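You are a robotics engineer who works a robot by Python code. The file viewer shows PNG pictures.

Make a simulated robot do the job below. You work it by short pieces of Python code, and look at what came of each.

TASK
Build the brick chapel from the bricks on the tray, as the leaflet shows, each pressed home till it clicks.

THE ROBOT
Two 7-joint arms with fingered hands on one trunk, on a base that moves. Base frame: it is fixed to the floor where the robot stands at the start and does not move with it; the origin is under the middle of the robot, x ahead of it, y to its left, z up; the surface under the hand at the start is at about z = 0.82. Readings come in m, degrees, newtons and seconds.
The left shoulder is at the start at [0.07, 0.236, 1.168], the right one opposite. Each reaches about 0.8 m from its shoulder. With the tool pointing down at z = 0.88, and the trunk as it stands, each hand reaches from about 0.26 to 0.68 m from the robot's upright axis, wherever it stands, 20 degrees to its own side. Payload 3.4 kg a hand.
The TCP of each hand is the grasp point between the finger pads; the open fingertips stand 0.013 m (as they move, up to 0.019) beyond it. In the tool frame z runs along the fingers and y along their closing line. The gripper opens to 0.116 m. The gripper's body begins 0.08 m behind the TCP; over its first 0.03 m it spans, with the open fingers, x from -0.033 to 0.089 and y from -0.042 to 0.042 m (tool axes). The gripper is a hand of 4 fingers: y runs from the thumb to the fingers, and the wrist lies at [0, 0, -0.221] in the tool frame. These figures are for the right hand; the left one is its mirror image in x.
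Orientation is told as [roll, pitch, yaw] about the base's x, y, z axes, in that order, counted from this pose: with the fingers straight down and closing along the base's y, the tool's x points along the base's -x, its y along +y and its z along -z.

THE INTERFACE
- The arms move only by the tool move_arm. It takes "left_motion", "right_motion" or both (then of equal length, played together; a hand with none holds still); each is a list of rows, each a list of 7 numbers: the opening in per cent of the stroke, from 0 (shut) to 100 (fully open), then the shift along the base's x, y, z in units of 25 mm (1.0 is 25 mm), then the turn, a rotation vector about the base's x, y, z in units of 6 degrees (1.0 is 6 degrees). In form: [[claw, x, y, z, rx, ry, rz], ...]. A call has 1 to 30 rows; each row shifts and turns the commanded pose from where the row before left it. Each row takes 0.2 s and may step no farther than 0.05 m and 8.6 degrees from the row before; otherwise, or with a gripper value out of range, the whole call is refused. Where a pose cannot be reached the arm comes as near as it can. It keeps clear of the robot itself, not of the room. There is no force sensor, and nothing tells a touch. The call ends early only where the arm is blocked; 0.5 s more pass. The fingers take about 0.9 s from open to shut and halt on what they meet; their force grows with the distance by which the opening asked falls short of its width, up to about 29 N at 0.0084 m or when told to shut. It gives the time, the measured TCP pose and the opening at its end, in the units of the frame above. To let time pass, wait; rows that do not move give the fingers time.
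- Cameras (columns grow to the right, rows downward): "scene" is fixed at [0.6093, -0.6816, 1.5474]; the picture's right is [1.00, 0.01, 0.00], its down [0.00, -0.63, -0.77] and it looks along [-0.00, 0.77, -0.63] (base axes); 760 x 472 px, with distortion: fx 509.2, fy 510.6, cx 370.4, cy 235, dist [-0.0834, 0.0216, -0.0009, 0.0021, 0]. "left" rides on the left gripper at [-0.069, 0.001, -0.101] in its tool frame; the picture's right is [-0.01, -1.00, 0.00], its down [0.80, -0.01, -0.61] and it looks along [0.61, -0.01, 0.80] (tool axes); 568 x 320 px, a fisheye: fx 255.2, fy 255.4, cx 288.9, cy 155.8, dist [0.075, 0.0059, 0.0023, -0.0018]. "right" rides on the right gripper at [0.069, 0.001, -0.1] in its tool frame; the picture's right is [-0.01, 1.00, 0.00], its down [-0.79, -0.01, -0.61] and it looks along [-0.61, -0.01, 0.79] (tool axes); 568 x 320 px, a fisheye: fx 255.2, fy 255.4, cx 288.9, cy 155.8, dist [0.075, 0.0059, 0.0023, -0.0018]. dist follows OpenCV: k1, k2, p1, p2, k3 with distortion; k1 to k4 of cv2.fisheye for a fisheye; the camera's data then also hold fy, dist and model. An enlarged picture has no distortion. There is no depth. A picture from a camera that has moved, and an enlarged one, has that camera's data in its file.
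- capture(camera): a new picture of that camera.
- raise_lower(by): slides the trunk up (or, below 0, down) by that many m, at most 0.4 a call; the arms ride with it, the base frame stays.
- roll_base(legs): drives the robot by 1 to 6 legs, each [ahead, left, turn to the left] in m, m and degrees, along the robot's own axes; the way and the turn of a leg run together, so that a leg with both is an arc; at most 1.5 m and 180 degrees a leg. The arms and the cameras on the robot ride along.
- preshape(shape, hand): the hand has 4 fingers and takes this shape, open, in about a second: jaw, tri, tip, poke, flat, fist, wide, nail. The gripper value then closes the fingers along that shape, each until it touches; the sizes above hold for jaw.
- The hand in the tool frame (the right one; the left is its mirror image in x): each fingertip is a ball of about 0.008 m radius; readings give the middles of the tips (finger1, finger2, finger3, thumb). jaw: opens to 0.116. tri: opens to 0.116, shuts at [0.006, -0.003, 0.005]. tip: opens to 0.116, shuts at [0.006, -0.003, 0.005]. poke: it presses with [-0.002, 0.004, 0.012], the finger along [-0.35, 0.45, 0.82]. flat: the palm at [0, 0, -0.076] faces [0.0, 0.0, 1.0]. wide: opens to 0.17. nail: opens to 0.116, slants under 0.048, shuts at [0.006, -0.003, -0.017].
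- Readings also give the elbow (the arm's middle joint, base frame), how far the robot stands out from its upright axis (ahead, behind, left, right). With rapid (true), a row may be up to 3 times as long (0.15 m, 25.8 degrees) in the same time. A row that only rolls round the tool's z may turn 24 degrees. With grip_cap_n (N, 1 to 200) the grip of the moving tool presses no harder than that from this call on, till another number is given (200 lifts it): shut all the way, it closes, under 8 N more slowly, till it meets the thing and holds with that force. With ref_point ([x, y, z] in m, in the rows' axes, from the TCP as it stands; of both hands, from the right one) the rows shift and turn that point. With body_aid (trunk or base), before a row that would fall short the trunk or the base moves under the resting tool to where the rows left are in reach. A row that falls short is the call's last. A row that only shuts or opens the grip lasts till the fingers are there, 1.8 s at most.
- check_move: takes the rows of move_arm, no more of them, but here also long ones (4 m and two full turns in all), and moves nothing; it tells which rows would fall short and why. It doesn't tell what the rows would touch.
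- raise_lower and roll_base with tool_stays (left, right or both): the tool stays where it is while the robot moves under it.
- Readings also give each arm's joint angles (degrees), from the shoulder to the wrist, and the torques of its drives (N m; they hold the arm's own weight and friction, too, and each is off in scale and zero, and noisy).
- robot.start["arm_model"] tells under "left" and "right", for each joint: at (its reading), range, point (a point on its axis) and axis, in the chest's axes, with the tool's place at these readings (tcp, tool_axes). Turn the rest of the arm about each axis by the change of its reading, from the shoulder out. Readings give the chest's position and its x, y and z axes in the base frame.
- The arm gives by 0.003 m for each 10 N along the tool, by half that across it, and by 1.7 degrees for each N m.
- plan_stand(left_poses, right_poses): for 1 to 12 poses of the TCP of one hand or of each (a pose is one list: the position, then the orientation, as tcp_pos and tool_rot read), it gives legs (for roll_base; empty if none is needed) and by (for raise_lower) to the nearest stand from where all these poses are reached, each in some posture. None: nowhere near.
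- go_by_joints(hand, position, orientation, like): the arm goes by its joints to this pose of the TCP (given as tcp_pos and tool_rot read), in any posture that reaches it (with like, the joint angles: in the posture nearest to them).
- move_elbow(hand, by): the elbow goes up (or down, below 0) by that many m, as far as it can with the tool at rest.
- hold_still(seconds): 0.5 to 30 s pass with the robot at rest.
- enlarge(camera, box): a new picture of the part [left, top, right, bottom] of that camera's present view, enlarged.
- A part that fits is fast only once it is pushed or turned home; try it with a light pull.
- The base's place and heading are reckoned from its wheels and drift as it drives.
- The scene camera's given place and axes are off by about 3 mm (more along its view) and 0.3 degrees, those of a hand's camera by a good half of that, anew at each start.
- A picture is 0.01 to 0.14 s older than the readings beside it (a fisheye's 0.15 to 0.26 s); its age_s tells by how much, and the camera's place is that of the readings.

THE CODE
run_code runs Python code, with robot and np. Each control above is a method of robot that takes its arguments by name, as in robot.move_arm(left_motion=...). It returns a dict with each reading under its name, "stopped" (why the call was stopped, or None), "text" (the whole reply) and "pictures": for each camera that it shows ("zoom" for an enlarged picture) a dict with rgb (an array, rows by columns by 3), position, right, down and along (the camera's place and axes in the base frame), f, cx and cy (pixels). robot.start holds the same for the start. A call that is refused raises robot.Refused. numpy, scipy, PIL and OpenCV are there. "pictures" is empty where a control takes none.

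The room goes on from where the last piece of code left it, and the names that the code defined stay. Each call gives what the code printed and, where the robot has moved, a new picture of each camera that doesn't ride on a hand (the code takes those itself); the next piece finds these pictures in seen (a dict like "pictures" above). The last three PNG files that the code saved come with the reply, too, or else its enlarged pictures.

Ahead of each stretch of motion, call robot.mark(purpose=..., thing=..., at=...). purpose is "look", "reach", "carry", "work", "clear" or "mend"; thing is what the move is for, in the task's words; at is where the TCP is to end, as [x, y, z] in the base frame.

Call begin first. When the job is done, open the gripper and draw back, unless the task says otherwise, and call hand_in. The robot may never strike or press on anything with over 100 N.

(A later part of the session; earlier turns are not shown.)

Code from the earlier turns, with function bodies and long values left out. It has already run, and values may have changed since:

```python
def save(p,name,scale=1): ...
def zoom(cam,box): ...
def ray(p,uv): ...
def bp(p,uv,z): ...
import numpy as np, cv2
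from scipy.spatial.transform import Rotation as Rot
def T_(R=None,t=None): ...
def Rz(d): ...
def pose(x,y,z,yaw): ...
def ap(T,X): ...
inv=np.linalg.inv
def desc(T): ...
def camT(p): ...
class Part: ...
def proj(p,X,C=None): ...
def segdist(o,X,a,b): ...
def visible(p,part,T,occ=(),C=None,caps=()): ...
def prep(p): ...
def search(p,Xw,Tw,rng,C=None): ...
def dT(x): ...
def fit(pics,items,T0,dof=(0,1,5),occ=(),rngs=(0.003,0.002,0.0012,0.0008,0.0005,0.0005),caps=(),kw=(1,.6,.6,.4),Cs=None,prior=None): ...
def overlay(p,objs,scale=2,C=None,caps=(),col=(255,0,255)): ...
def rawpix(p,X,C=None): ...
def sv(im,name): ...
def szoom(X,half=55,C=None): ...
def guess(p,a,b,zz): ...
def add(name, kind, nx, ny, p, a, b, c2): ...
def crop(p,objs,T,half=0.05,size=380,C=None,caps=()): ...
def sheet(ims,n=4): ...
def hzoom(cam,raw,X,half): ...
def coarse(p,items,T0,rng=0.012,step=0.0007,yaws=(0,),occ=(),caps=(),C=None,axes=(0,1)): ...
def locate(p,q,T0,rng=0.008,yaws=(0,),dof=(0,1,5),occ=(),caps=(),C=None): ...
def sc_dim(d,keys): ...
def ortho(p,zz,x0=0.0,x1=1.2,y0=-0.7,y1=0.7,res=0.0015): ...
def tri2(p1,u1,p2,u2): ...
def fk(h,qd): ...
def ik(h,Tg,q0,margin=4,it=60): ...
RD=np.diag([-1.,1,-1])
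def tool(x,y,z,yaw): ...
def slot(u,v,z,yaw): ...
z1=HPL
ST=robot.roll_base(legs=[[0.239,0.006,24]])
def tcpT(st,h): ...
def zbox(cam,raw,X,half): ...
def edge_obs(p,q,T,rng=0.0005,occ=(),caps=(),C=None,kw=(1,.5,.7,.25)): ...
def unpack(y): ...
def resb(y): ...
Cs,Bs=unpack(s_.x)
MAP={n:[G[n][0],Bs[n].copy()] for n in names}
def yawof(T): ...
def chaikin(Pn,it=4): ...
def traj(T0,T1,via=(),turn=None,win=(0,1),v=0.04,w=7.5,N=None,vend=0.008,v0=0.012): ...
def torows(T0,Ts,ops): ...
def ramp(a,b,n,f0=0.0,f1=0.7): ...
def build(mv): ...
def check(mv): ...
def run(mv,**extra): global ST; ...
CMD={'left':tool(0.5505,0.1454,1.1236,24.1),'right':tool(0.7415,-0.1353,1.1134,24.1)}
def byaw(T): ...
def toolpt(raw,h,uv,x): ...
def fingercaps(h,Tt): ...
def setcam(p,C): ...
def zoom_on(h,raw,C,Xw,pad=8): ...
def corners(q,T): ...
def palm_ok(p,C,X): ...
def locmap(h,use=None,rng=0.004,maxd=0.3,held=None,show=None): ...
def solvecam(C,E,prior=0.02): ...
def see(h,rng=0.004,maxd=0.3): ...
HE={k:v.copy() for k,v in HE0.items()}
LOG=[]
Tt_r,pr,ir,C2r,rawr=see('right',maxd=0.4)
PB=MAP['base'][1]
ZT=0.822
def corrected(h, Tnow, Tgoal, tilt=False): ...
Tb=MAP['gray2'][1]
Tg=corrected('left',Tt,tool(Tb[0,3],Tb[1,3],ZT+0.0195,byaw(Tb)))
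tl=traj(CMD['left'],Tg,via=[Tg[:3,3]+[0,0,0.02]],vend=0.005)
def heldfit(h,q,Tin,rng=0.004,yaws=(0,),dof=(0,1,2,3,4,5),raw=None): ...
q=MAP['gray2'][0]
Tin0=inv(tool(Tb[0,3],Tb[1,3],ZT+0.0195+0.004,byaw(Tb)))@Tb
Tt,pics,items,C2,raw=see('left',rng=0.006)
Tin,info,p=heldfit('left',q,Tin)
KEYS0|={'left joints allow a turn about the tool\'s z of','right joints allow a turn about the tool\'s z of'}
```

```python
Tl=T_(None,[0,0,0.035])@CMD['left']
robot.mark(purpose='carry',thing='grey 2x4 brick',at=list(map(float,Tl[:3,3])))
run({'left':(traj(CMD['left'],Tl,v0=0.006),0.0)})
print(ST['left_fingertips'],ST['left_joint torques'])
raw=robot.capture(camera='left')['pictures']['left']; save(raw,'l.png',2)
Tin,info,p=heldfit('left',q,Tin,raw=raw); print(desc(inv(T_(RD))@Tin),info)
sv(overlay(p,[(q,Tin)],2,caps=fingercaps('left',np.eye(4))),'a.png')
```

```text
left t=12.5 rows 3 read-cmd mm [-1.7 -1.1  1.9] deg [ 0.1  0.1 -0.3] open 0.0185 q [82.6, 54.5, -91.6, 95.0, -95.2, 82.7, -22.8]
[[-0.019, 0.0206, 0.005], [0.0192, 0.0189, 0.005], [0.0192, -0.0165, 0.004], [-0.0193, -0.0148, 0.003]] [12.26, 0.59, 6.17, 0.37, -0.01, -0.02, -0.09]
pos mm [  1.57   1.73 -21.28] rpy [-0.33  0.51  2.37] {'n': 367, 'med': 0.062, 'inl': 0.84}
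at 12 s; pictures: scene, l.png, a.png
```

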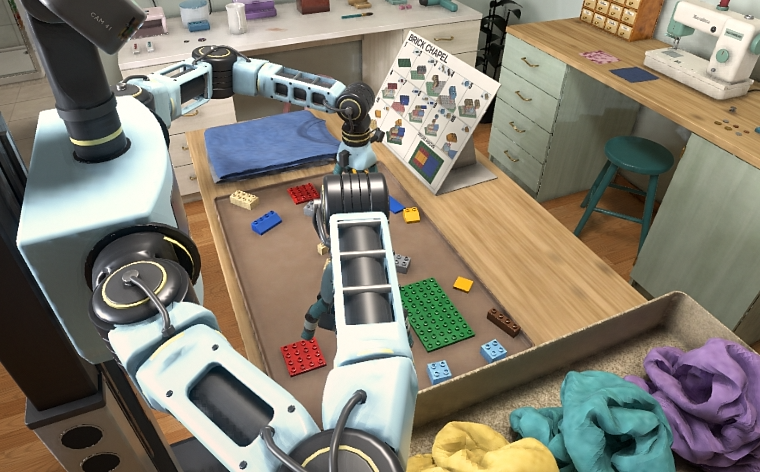

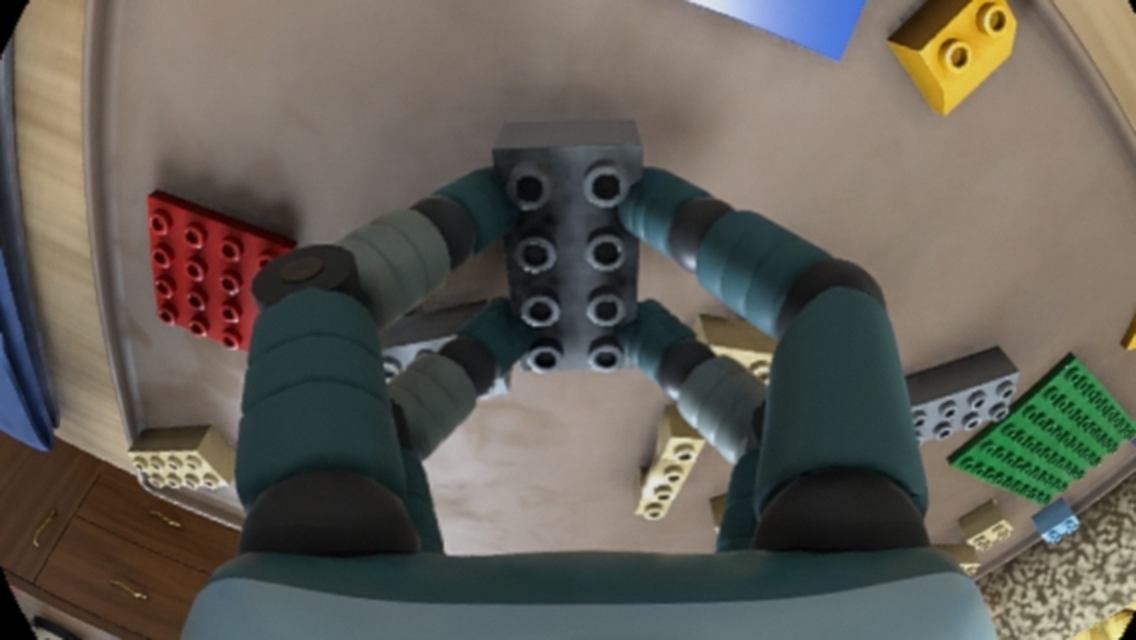

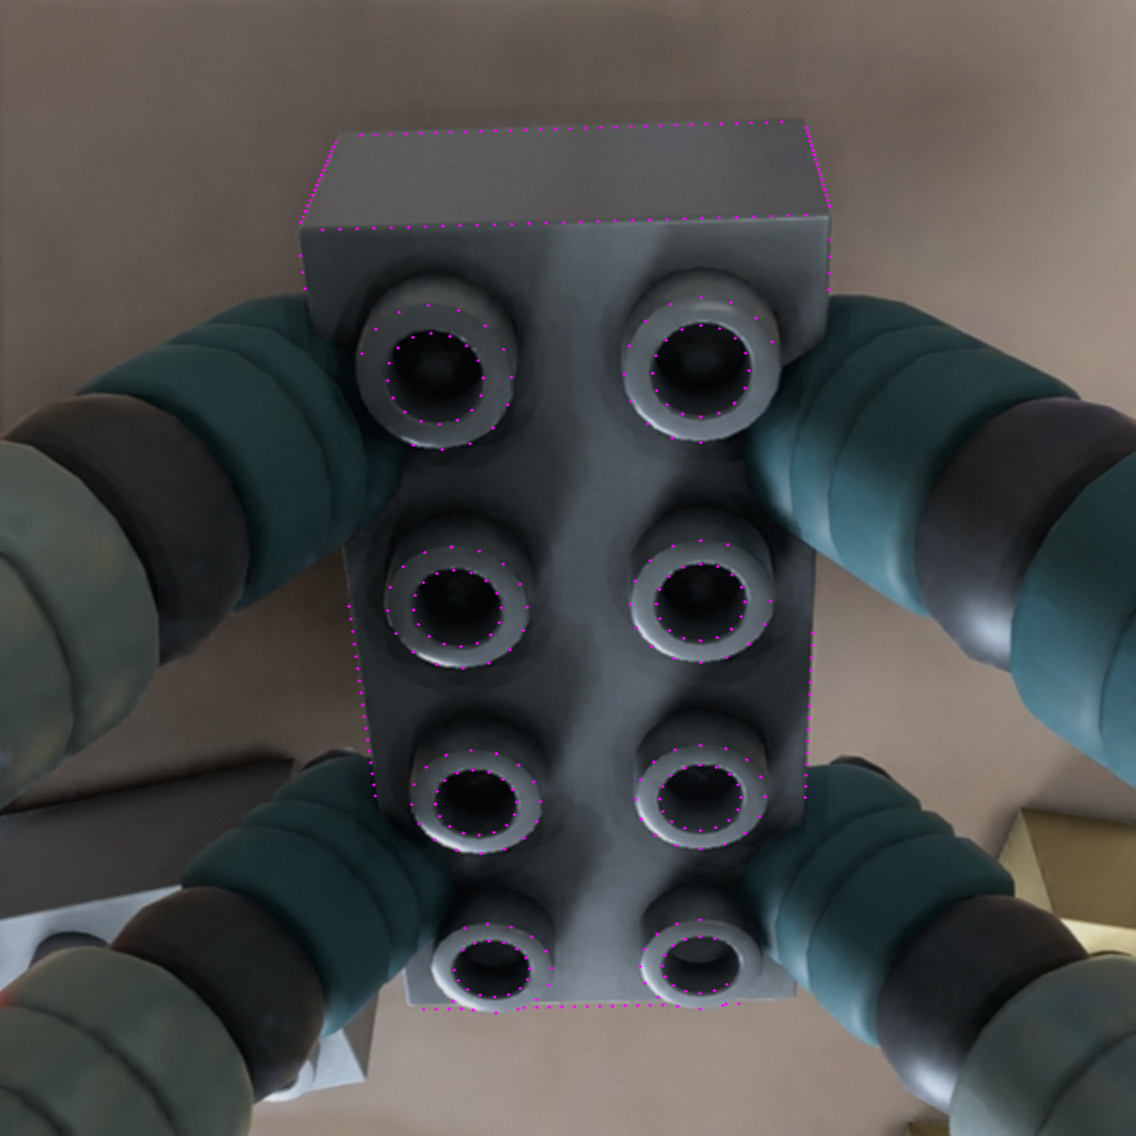

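```python
src5=r'''
def relfit(h,q,Tin,show='a.png',rng=0.004,verbose=True):
    """build group and held part, both in the tool frame (by HE)"""
    raw=robot.capture(camera=h)['pictures'][h]
    C=HE[h];caps=fingercaps(h,np.eye(4))
    items=[(qq,S) for n,qq,S in BUILD]
    Tg=inv(TSEEN[h])@PB
    occ=[] if q is None else [(q,Tin)]
    if q is not None:
        Tin,ih,ph=heldfit(h,q,Tin,rng=0.0021,raw=raw);occ=[(q,Tin)]
    Xall=np.vstack([corners(qq,Tg@S) for qq,S in items])
    pw=zoom_on(h,raw,C,Xall,pad=4)
    Tg=coarse(pw,items,Tg,rng,caps=caps,occ=occ,step=0.0008)
    Tg,_=fit([pw],items,Tg,dof=range(6),occ=occ,caps=caps,rngs=(0.002,0.0015,0.001,0.0008))
    u=rawpix(raw,Xall,C);lo=np.maximum(u.min(0),[60,0]);hi=np.minimum(u.max(0),[508,270]);pics=[]
    for i in range(2):
        for j in range(2):
            a=lo+(hi-lo)*[i/2,j/2];b=a+(hi-lo)/2
            pics.append(setcam(zoom(h,[float(a[0]),float(a[1]),float(b[0]),float(b[1])]),C))
    Tg,ig=fit(pics,items,Tg,dof=range(6),occ=occ,caps=caps,rngs=(0.0008,0.0006,0.0004,0.0004,0.0003),kw=(1,.4,.8,.15))
    Tt=PB@inv(Tg);TSEEN[h]=Tt
    LOG.append(dict(h=h,C=Tt@C,cmd=CMD[h].copy(),read=tcpT(ST,h),stated=camT(raw),q=ST[h+'_joint angles']))
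    if verbose: print('build',ig,'tcp-cmd mm',np.round((Tt[:3,3]-CMD[h][:3,3])*1000,2),'rot',np.round(Rot.from_matrix(Tt[:3,:3]@CMD[h][:3,:3].T).as_rotvec(degrees=True),2))
    objs=[(qq,Tg@S) for qq,S in items]+occ
    if show:
        ims=[overlay(pw,objs,1.4,caps=caps)]
        if q is not None: ims.append(overlay(ph,objs,1.4,caps=caps))
        sv(np.hstack(ims),show)
    if q is None: return Tg,None,None,pics+[pw]
    rel=inv(Tg)@Tin
    if verbose: print('held',ih,'in hand',desc(inv(T_(RD))@Tin))
    return Tg,Tin,rel,pics+[pw]
def err(rel,S):
    d=(rel[:3,3]-S[:3,3])*1000;r=Rot.from_matrix(rel[:3,:3]@S[:3,:3].T).as_rotvec(degrees=True)
    print('off slot (u,v,z) mm',np.round(d,2),'rot deg',np.round(r,2));return d,r
def predict(h,Tnew):
    """seen pose expected after commanding Tnew"""
    return T_(Tnew[:3,:3]@CMD[h][:3,:3].T@TSEEN[h][:3,:3],TSEEN[h][:3,3]+Tnew[:3,3]-CMD[h][:3,3])
def cmd_for(h,Tgoal):
    return T_(Tgoal[:3,:3]@TSEEN[h][:3,:3].T@CMD[h][:3,:3],CMD[h][:3,3]+Tgoal[:3,3]-TSEEN[h][:3,3])
def go(mv,**kw):
    new={h:predict(h,t[0][-1]) for h,t in mv.items()}
    run(mv,**kw);TSEEN.update(new)
def mark(purpose,thing,T): robot.mark(purpose=purpose,thing=thing,at=[round(float(x),4) for x in T[:3,3]])
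'''
open('rel.py','w').write(src5); exec(src5)
Tt,pics,items,C2,raw=see('left')
TSEEN={'left':Tt,'right':T_(None,[0,0,0.002])@Tt_r}
BUILD=[('base',MAP['base'][0],np.eye(4))]
S=slot(5,4,z1,180)
Tgoal=PB@T_(None,[0,0,0.010])@S@inv(Tin)
Tgoal=tool(*Tgoal[:3,3],yawof(Tgoal)); print(desc(Tgoal),yawof(Tgoal))
Tc=tool(*(CMD['left'][:3,3]+Tgoal[:3,3]-Tt[:3,3]),yawof(Tgoal)+yawof(CMD['left'])-yawof(Tt))
a=CMD['left'][:3,3]; b=Tc[:3,3]
tl=traj(CMD['left'],Tc,via=[np.r_[a[:2]+0.1*(b-a)[:2],0.915],np.r_[b[:2],0.915]],win=(0.02,0.85),vend=0.005)
mv={'left':(tl,0.0)}; c=check(mv); print(c)
if c.startswith('every'):
    mark('carry','grey 2x4 brick',Tc); go(mv)
    Tg,Tin,rel,_=relfit('left',q,Tin); err(rel,S)
```

```text
seen ['gray1', 'arch', 'os1', 'red2'] med px 0.41 tcp-cmd mm [-1.06 -2.09 -1.52] rot [ 0.   -0.14 -0.28]
pos mm [748.02 -36.71 859.66] rpy [180.     0.   -69.42] 110.58433244076082
every row is in reach (14 rows)
left t=16.4 rows 14 read-cmd mm [-0.6 -1.   0.4] deg [ 0.2  0.2 -0.3] open 0.0185 q [80.2, -12.8, -92.0, 42.3, -96.7, 83.1, 52.3]
build {'n': 836, 'med': 0.069, 'inl': 0.88} tcp-cmd mm [ 0.67 -4.12 -1.16] rot [ 0.08  0.24 -0.28]
held {'n': 377, 'med': 0.05, 'inl': 0.93} in hand pos mm [  1.89   1.46 -21.08] rpy [-0.66  0.31  2.47]
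off slot (u,v,z) mm [ 2.35  1.15 10.55] rot deg [ 0.47 -0.14  0.1 ]
at 16 s; pictures: scene, a.png
```

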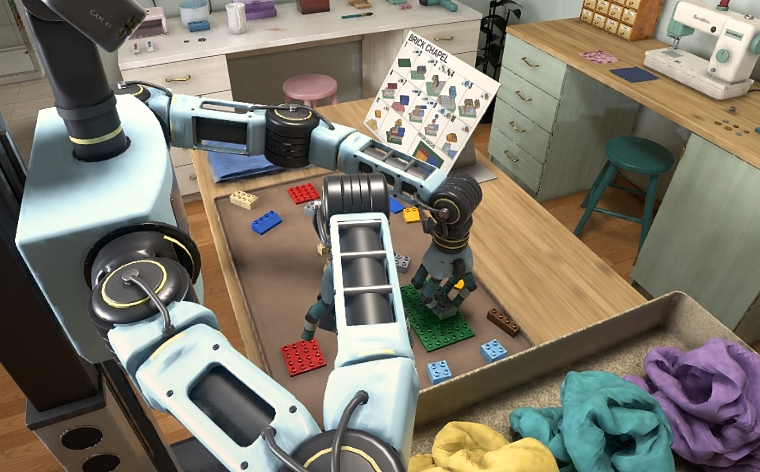

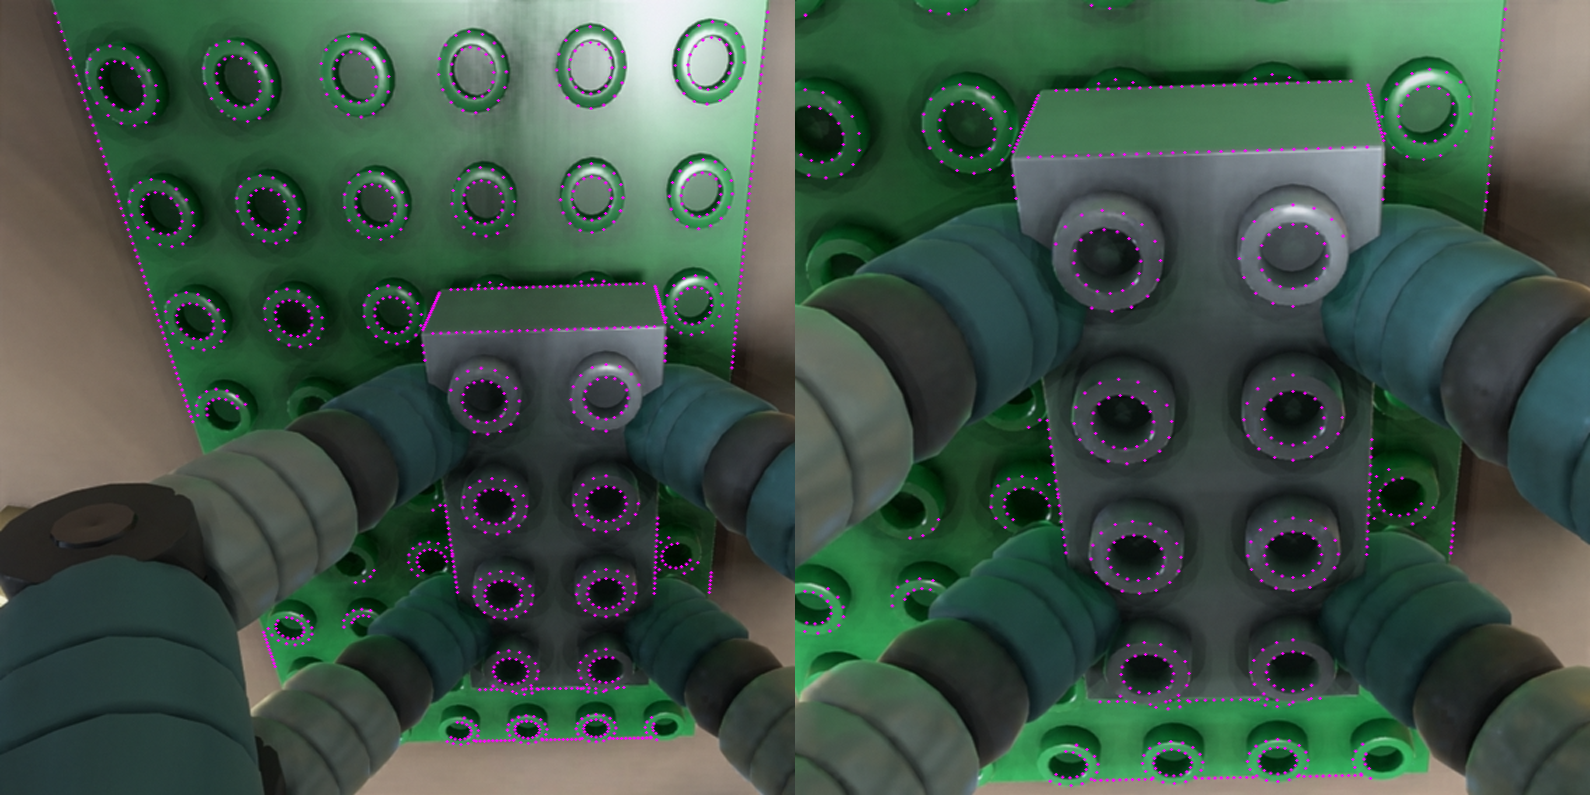

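```python
def align(h,Tin,S,dz,duv=(0,0),tilt=True):
    Tgoal=PB@T_(None,[duv[0],duv[1],dz])@S@inv(Tin)
    if not tilt:
        cur=TSEEN[h]@Tin; want=PB@T_(None,[duv[0],duv[1],dz])@S
        dR=want[:3,:3]@cur[:3,:3].T; R=Rz(np.degrees(np.arctan2(dR[1,0],dR[0,0])))
        Rn=R@TSEEN[h][:3,:3]; Tgoal=T_(Rn,want[:3,3]-Rn@Tin[:3,3])
    return cmd_for(h,Tgoal)
Tc=align('left',Tin,S,0.005)
mark('carry','grey 2x4 brick',Tc); go({'left':(traj(CMD['left'],Tc,N=2),0.0)})
Tg,Tin,rel,_=relfit('left',q,Tin,rng=0.002); err(rel,S)
print(ST['left_joint torques'])
CS=T_(None,[0,0,0.002])@Cs['scene']
ps=szoom((PB@S)[:3,3]+[0,0,0.02],45,CS); setcam(ps,CS); save(ps,'s.png',2)
```

```text
left t=17.3 rows 2 read-cmd mm [-0.3 -2.1  1.3] deg [-0.3  0.2 -0.1] open 0.0177 q [79.7, -12.8, -92.0, 41.7, -96.4, 83.0, 51.6]
build {'n': 895, 'med': 0.065, 'inl': 0.88} tcp-cmd mm [ 0.72 -3.73  0.1 ] rot [-0.33  0.28 -0.17]
held {'n': 383, 'med': 0.047, 'inl': 0.93} in hand pos mm [  1.65   1.45 -21.18] rpy [-0.4   0.59  2.12]
off slot (u,v,z) mm [0.04 0.12 6.15] rot deg [-0.46 -0.64 -0.23]
[13.83, -1.37, 3.72, 0.67, -0.09, -0.03, -0.05]
at 17 s; pictures: scene, a.png, s.png
```

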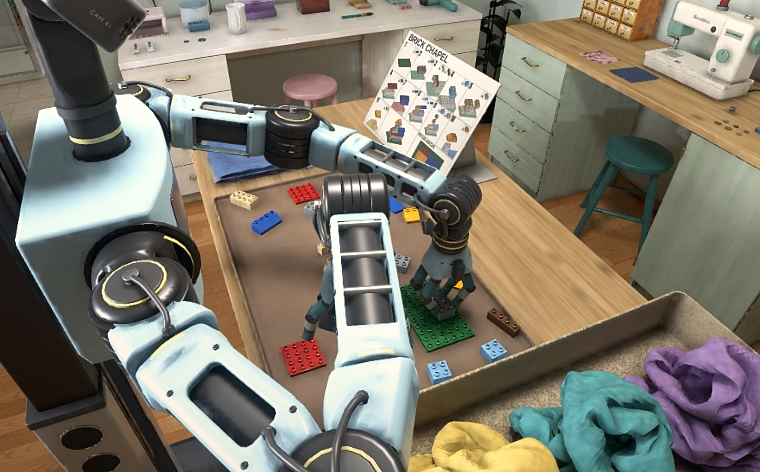

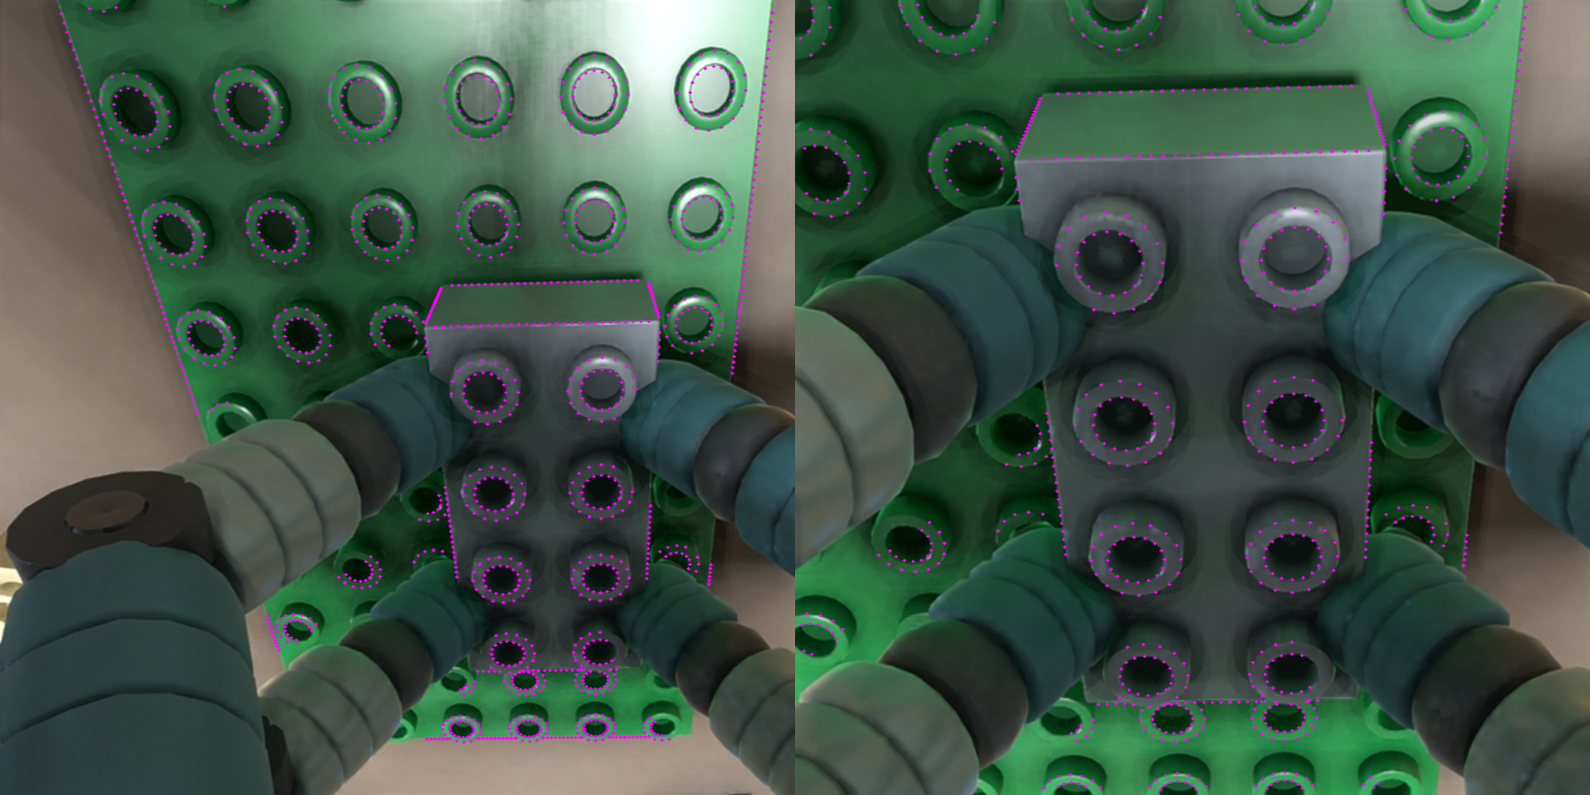

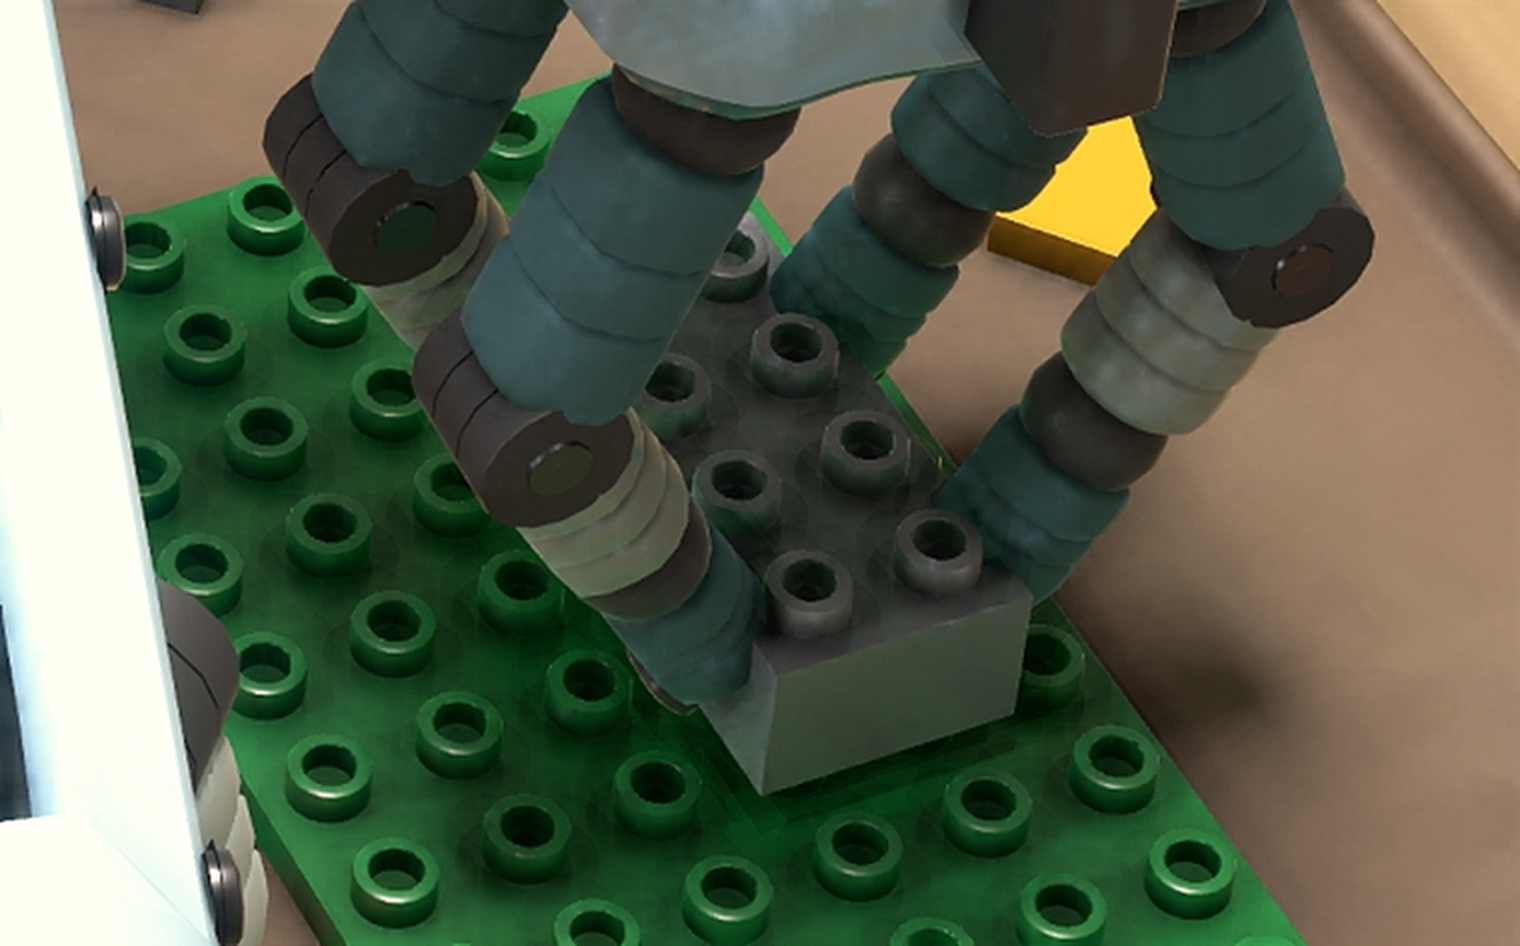

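```python
Tc=align('left',Tin,S,-0.005,tilt=False)
Tc[:3,:3]=Rot.from_rotvec(PB[:3,:3]@np.radians([0.3,0.4,0])).as_matrix()@Tc[:3,:3]
mark('work','grey 2x4 brick',Tc); go({'left':(traj(CMD['left'],Tc,v=0.003,vend=0.002,v0=0.003),0.0)})
Tg,Tin,rel,_=relfit('left',q,Tin,rng=0.006); err(rel,S)
print(ST['left_joint torques'],ST['left_fingertips'])
ps=szoom((PB@S)[:3,3]+[0,0,0.02],45,CS); setcam(ps,CS); save(ps,'s.png',2)
```

```text
left t=18.6 rows 4 read-cmd mm [-0.5 -1.7  5.6] deg [-0.2 -0.2  0.2] open 0.0178 q [78.9, -13.3, -92.7, 40.9, -97.1, 82.0, 52.1]
build {'n': 679, 'med': 0.145, 'inl': 0.63} tcp-cmd mm [ 0.65 -5.84  2.64] rot [-0.2  -0.31  0.39]
held {'n': 387, 'med': 0.042, 'inl': 0.91} in hand pos mm [  1.42   1.58 -20.01] rpy [-0.29 -0.13  1.93]
off slot (u,v,z) mm [ 2.04 -0.71 -1.31] rot deg [0.33 0.36 0.36]
[7.94, -1.58, 1.12, 0.56, 0.1, -0.09, -0.12] [[-0.019, 0.0206, 0.005], [0.0192, 0.0189, 0.005], [0.0192, -0.0165, 0.004], [-0.0174, -0.0157, 0.0055]]
at 19 s; pictures: scene, a.png, s.png
```

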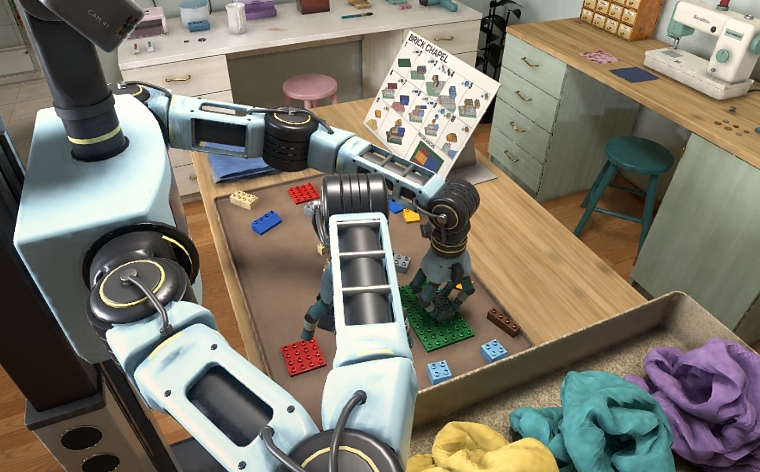

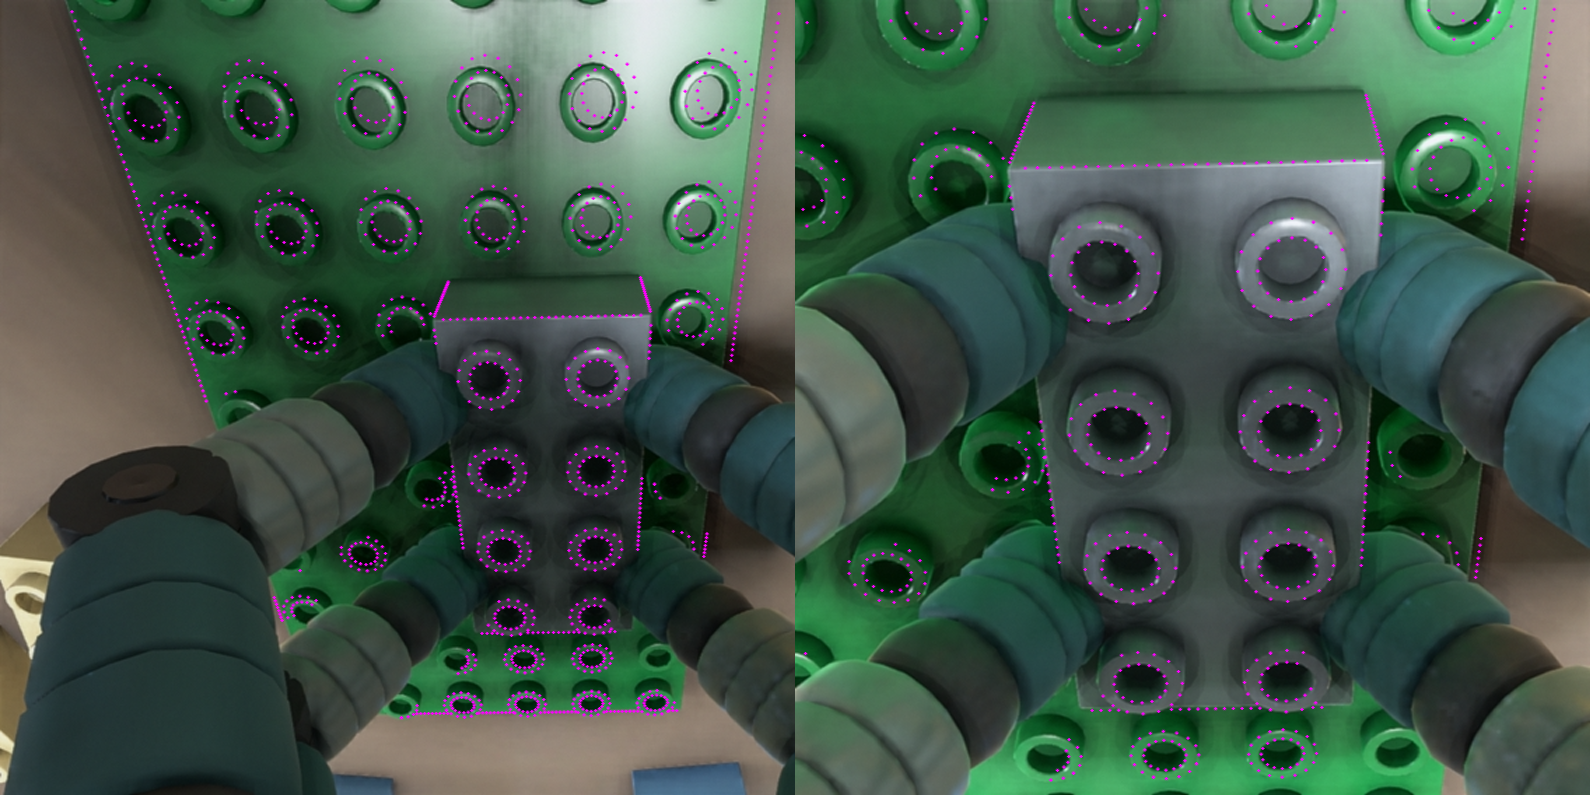

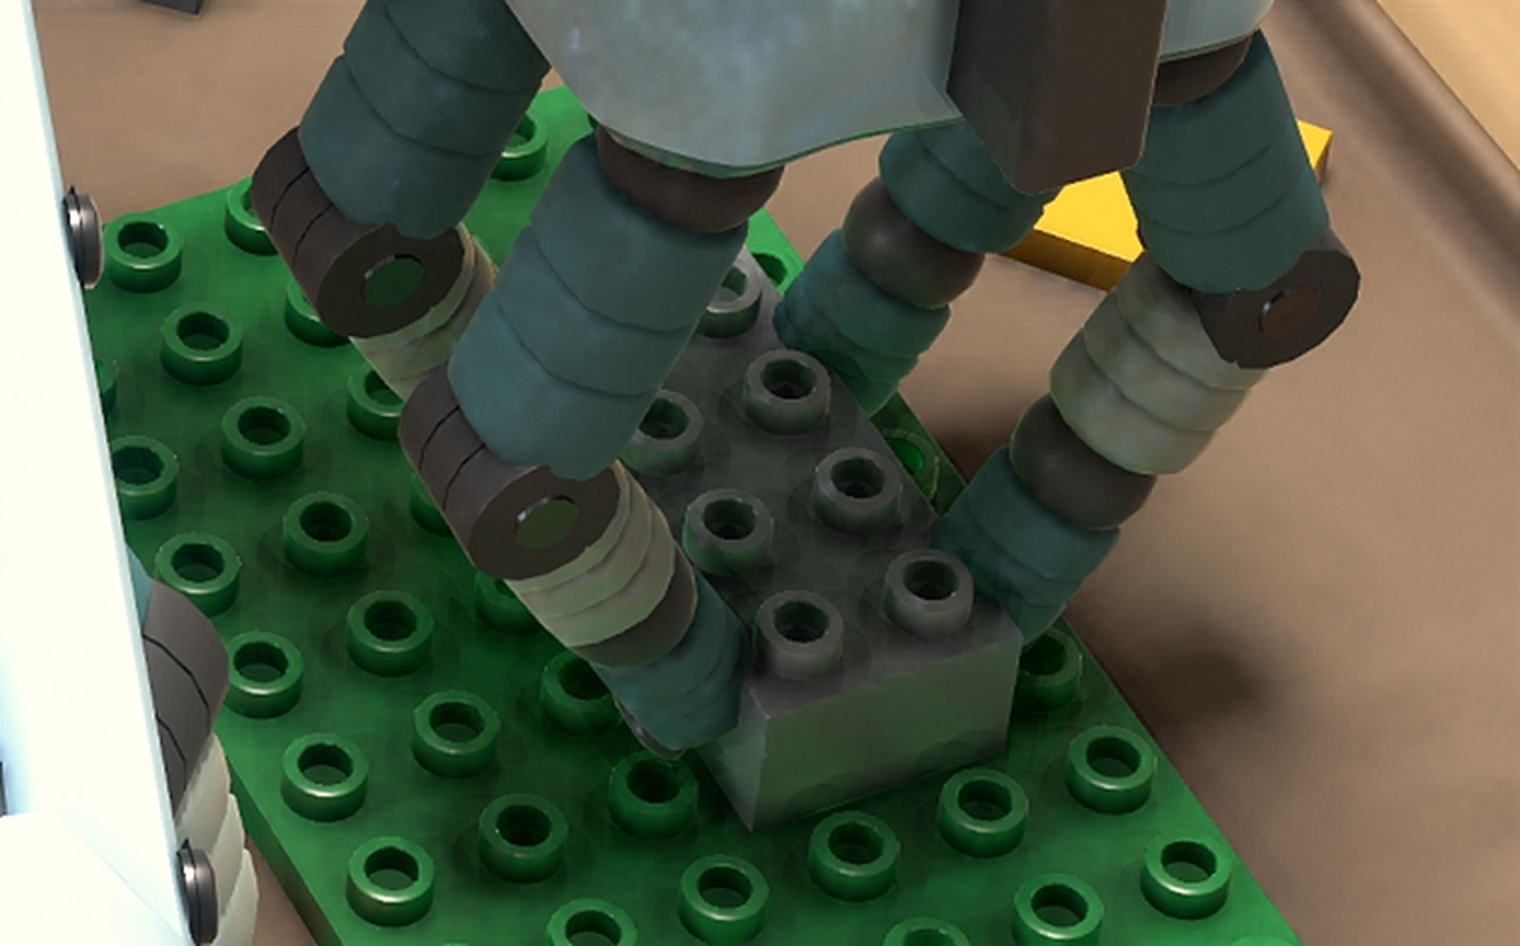

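```python
src5=src5.replace("""    Tg=coarse(pw,items,Tg,rng,caps=caps,occ=occ,step=0.0008)
    Tg,_=fit([pw],items,Tg,dof=range(6),occ=occ,caps=caps,rngs=(0.002,0.0015,0.001,0.0008))
""","""    best=None
    for dz in dzs:
        T1=coarse(pw,items,Tg@T_(None,[0,0,-dz]),rng,caps=caps,occ=occ,step=0.0008)
        T1,i1=fit([pw],items,T1,dof=range(6),occ=occ,caps=caps,rngs=(0.0015,0.001,0.001,0.0008,0.0006,0.0005))
        if best is None or i1['inl']>best[1]: best=(T1,i1['inl'])
        if i1['inl']>0.8: break
    Tg=best[0]
""").replace("rng=0.004,verbose=True):","rng=0.004,verbose=True,dzs=(0,0.002,-0.002,0.004,0.006,0.008)):")
open('rel.py','w').write(src5); exec(src5)
LOG.pop()
TSEEN['left']=T_(None,[0,0.002,0.002])@TSEEN['left']
Tg,Tin,rel,_=relfit('left',q,Tin,rng=0.003); err(rel,S)
caps=fingercaps('left',TSEEN['left'])
Tp_,i1=fit([ps],[(MAP['base'][0],np.eye(4))],PB,dof=(0,1,5),occ=[(q,PB@S)],caps=caps); print(desc(inv(PB)@Tp_),i1)
Tb_,i2=locate(ps,q,PB@T_(None,[0,0,0.003])@S,0.003,dof=(0,1,5),caps=caps); 
for dz in (0,0.001,0.002,0.003,0.004):
    Tb_,i2=locate(ps,q,Tp_@T_(None,[0,0,dz])@S,0.004,dof=(0,1,5),caps=caps); err(inv(Tp_)@Tb_,S)
```

```text
build {'n': 925, 'med': 0.066, 'inl': 0.88} tcp-cmd mm [ 0.84 -4.07  3.95] rot [-0.25  0.05 -0.21]
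held {'n': 396, 'med': 0.044, 'inl': 0.9} in hand pos mm [  1.42   1.57 -20.01] rpy [-0.31 -0.14  1.95]
off slot (u,v,z) mm [0.45 0.05 0.01] rot deg [-0.01  0.46 -0.21]
pos mm [-0.2  -0.17  0.  ] rpy [ 0.    0.   -0.13] {'n': 796, 'med': 0.089, 'inl': 0.8}
off slot (u,v,z) mm [-0.06  0.22 -0.  ] rot deg [ 0.    0.   -0.04]
off slot (u,v,z) mm [ 0.7  -0.33  1.  ] rot deg [ 0.    0.   -0.01]
off slot (u,v,z) mm [ 1.48 -0.87  2.  ] rot deg [ 0.    0.   -0.01]
off slot (u,v,z) mm [ 2.26 -1.42  3.  ] rot deg [ 0.    0.   -0.01]
off slot (u,v,z) mm [ 3.05 -1.96  4.  ] rot deg [ 0.  0. -0.]
at 19 s; pictures: a.png
```

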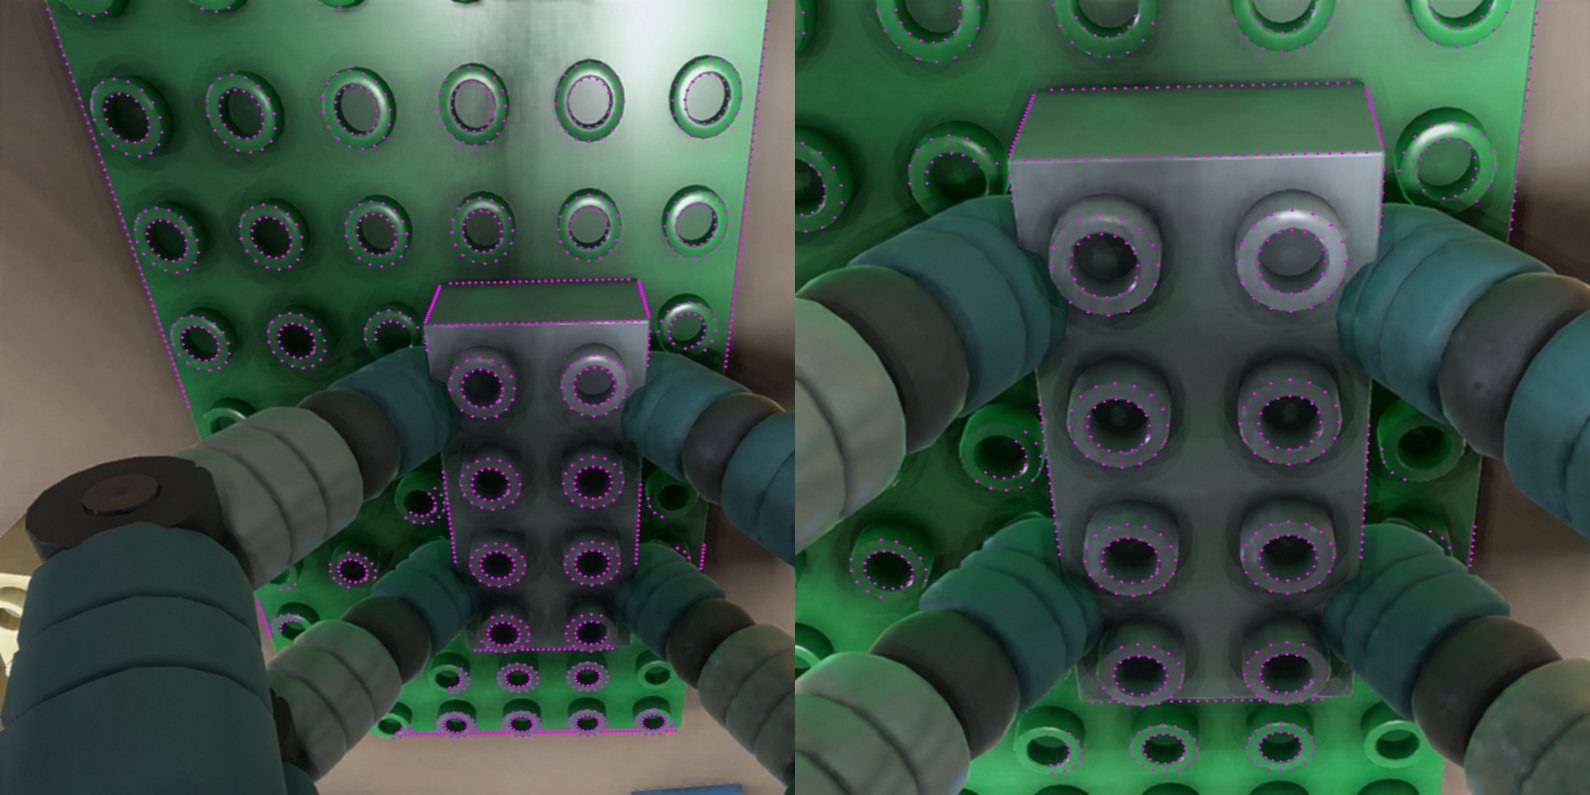

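```python
Tpress=CMD['left'].copy()
Tc=T_(None,[0,0,0.0075])@CMD['left']
mark('work','grey 2x4 brick',Tc); go({'left':(traj(CMD['left'],Tc,v=0.003,vend=0.002,v0=0.003),0.0)})
TSEEN['left']=T_(None,[0,0,-0.007])@TSEEN['left']
Tg,Tin,rel,_=relfit('left',q,Tin,rng=0.003); err(rel,S)
print(ST['left_joint torques'],ST['left_fingertips'])
ps=szoom((PB@S)[:3,3]+[0,0,0.0],60,CS); setcam(ps,CS); save(ps,'s.png',2)
caps=fingercaps('left',TSEEN['left'])
Tp_,i1=locate(ps,MAP['base'][0],PB,0.003,dof=(0,1,5),occ=[(q,PB@S)],caps=caps); print(desc(inv(PB)@Tp_),i1)
```

```text
left t=19.6 rows 3 read-cmd mm [-1.7 -1.3  1.3] deg [-0.1 -0.1 -0. ] open 0.0171 q [79.4, -12.6, -92.6, 42.5, -97.0, 82.5, 52.7]
build {'n': 922, 'med': 0.063, 'inl': 0.88} tcp-cmd mm [ 0.82 -3.87  0.7 ] rot [-0.09  0.09  0.47]
held {'n': 381, 'med': 0.05, 'inl': 0.93} in hand pos mm [  1.04   1.46 -21.62] rpy [-0.57  0.76  1.51]
off slot (u,v,z) mm [0.58 0.2  2.65] rot deg [ 0.27 -0.27  0.03]
[13.9, -1.09, 3.8, 0.99, -0.04, 0.11, -0.11] [[-0.019, 0.0206, 0.005], [0.0192, 0.0189, 0.005], [0.0192, -0.0165, 0.004], [-0.0174, -0.0157, 0.0055]]
pos mm [-0.35 -0.26  0.  ] rpy [ 0.    0.   -0.62] {'n': 1395, 'med': 0.096, 'inl': 0.77}
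at 20 s; pictures: scene, a.png, s.png
```

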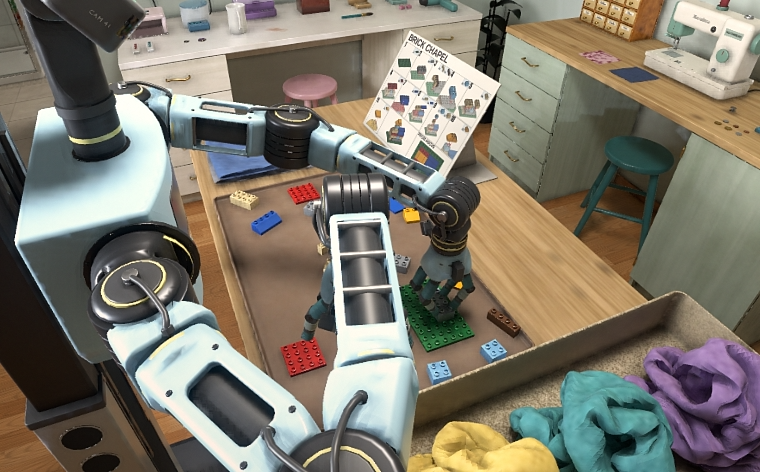

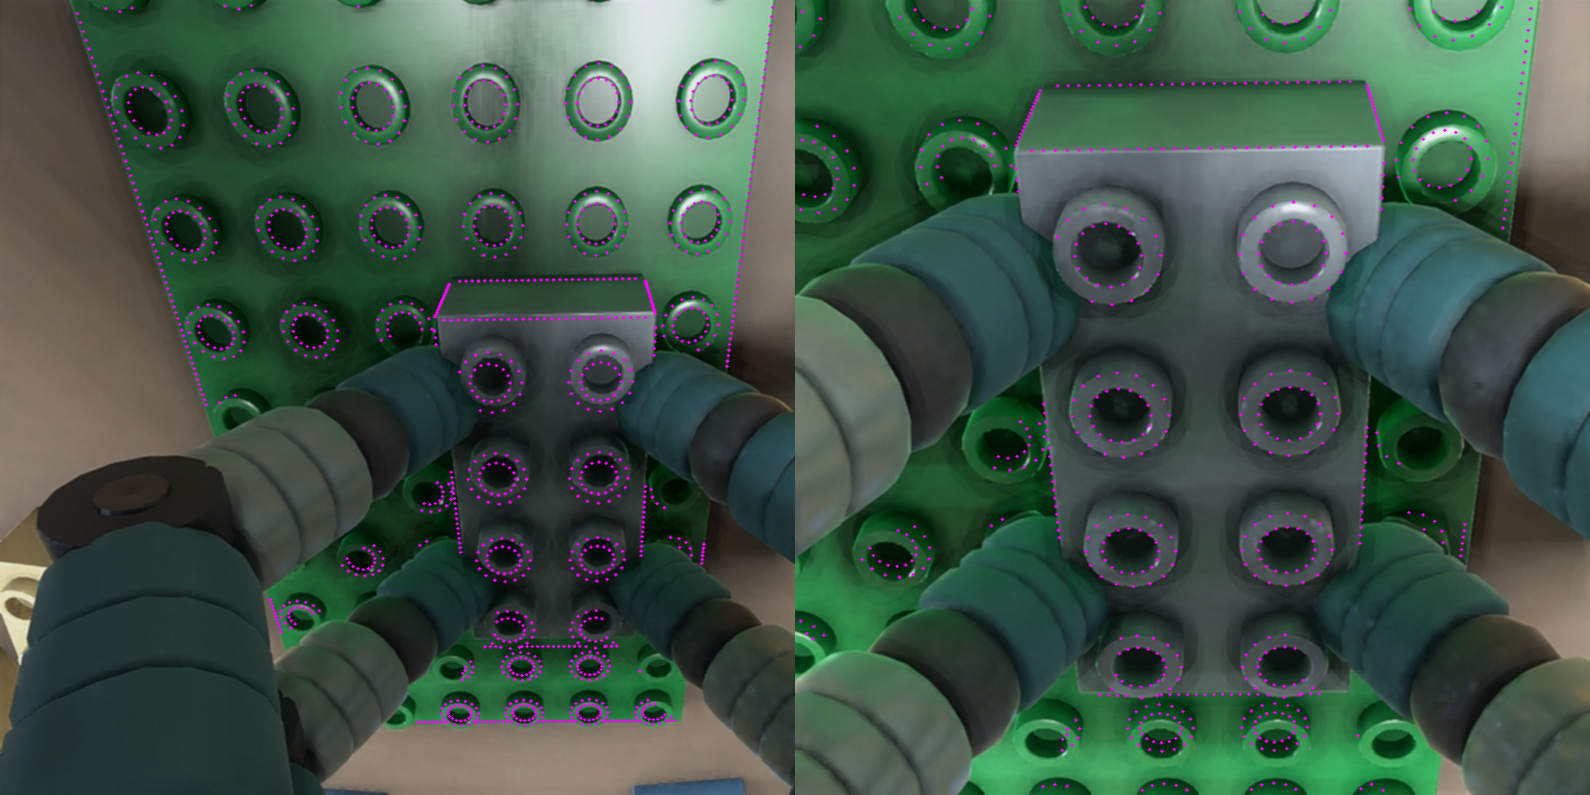

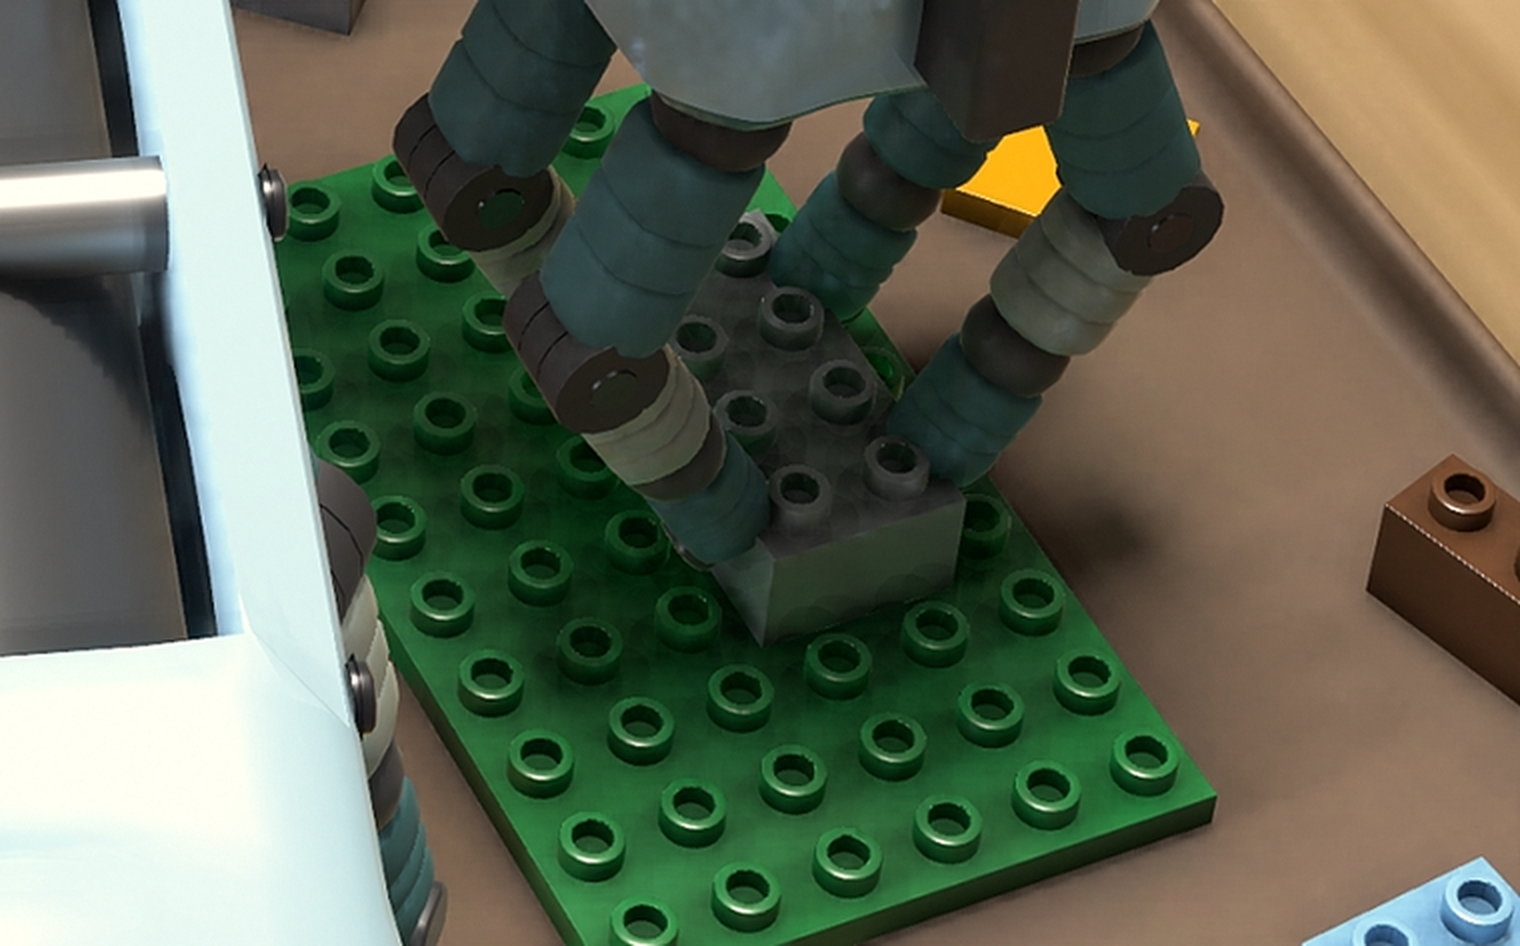

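```python
Tc=T_(None,[0,0,-0.0130])@CMD['left']
mark('work','grey 2x4 brick',Tc); go({'left':(traj(CMD['left'],Tc,v=0.004,vend=0.002,v0=0.003)+[Tc],0.0)})
TSEEN['left']=T_(None,[0,0,0.008])@TSEEN['left']
Tg,Tin,rel,_=relfit('left',q,Tin,rng=0.003); err(rel,S)
print(ST['left_joint torques'],ST['left_fingertips'])
ps=szoom((PB@S)[:3,3]+[0,0,0.0],60,CS); setcam(ps,CS); save(ps,'s.png',2)
caps=fingercaps('left',TSEEN['left'])
Tp_,i1=locate(ps,MAP['base'][0],PB,0.003,dof=(0,1,5),occ=[(q,PB@S)],caps=caps); print(desc(inv(PB)@Tp_),i1)
```

```text
left t=21.6 rows 5 read-cmd mm [-1.  -0.5 20.1] deg [-0.2 -0.6 -0. ] open 0.0166 q [79.6, -13.4, -92.3, 40.4, -96.8, 82.4, 51.5]
build {'n': 873, 'med': 0.072, 'inl': 0.88} tcp-cmd mm [ 0.63 -3.45 18.53] rot [-0.3  -0.28  0.03]
held {'n': 194, 'med': 0.064, 'inl': 0.71} in hand pos mm [  2.51   0.75 -23.89] rpy [0.2  0.65 1.77]
off slot (u,v,z) mm [-1.22  1.06  5.2 ] rot deg [-0.23 -0.49 -0.15]
[-7.96, -0.95, -5.26, 0.28, 0.56, -0.09, -0.22] [[-0.0196, 0.0146, 0.0039], [0.0194, 0.0142, 0.0036], [0.0186, -0.0097, 0.0011], [-0.0179, -0.0104, 0.003]]
pos mm [-0.13 -0.14  0.  ] rpy [ 0.    0.   -0.16] {'n': 1538, 'med': 0.097, 'inl': 0.77}
at 22 s; pictures: scene, a.png, s.png
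```

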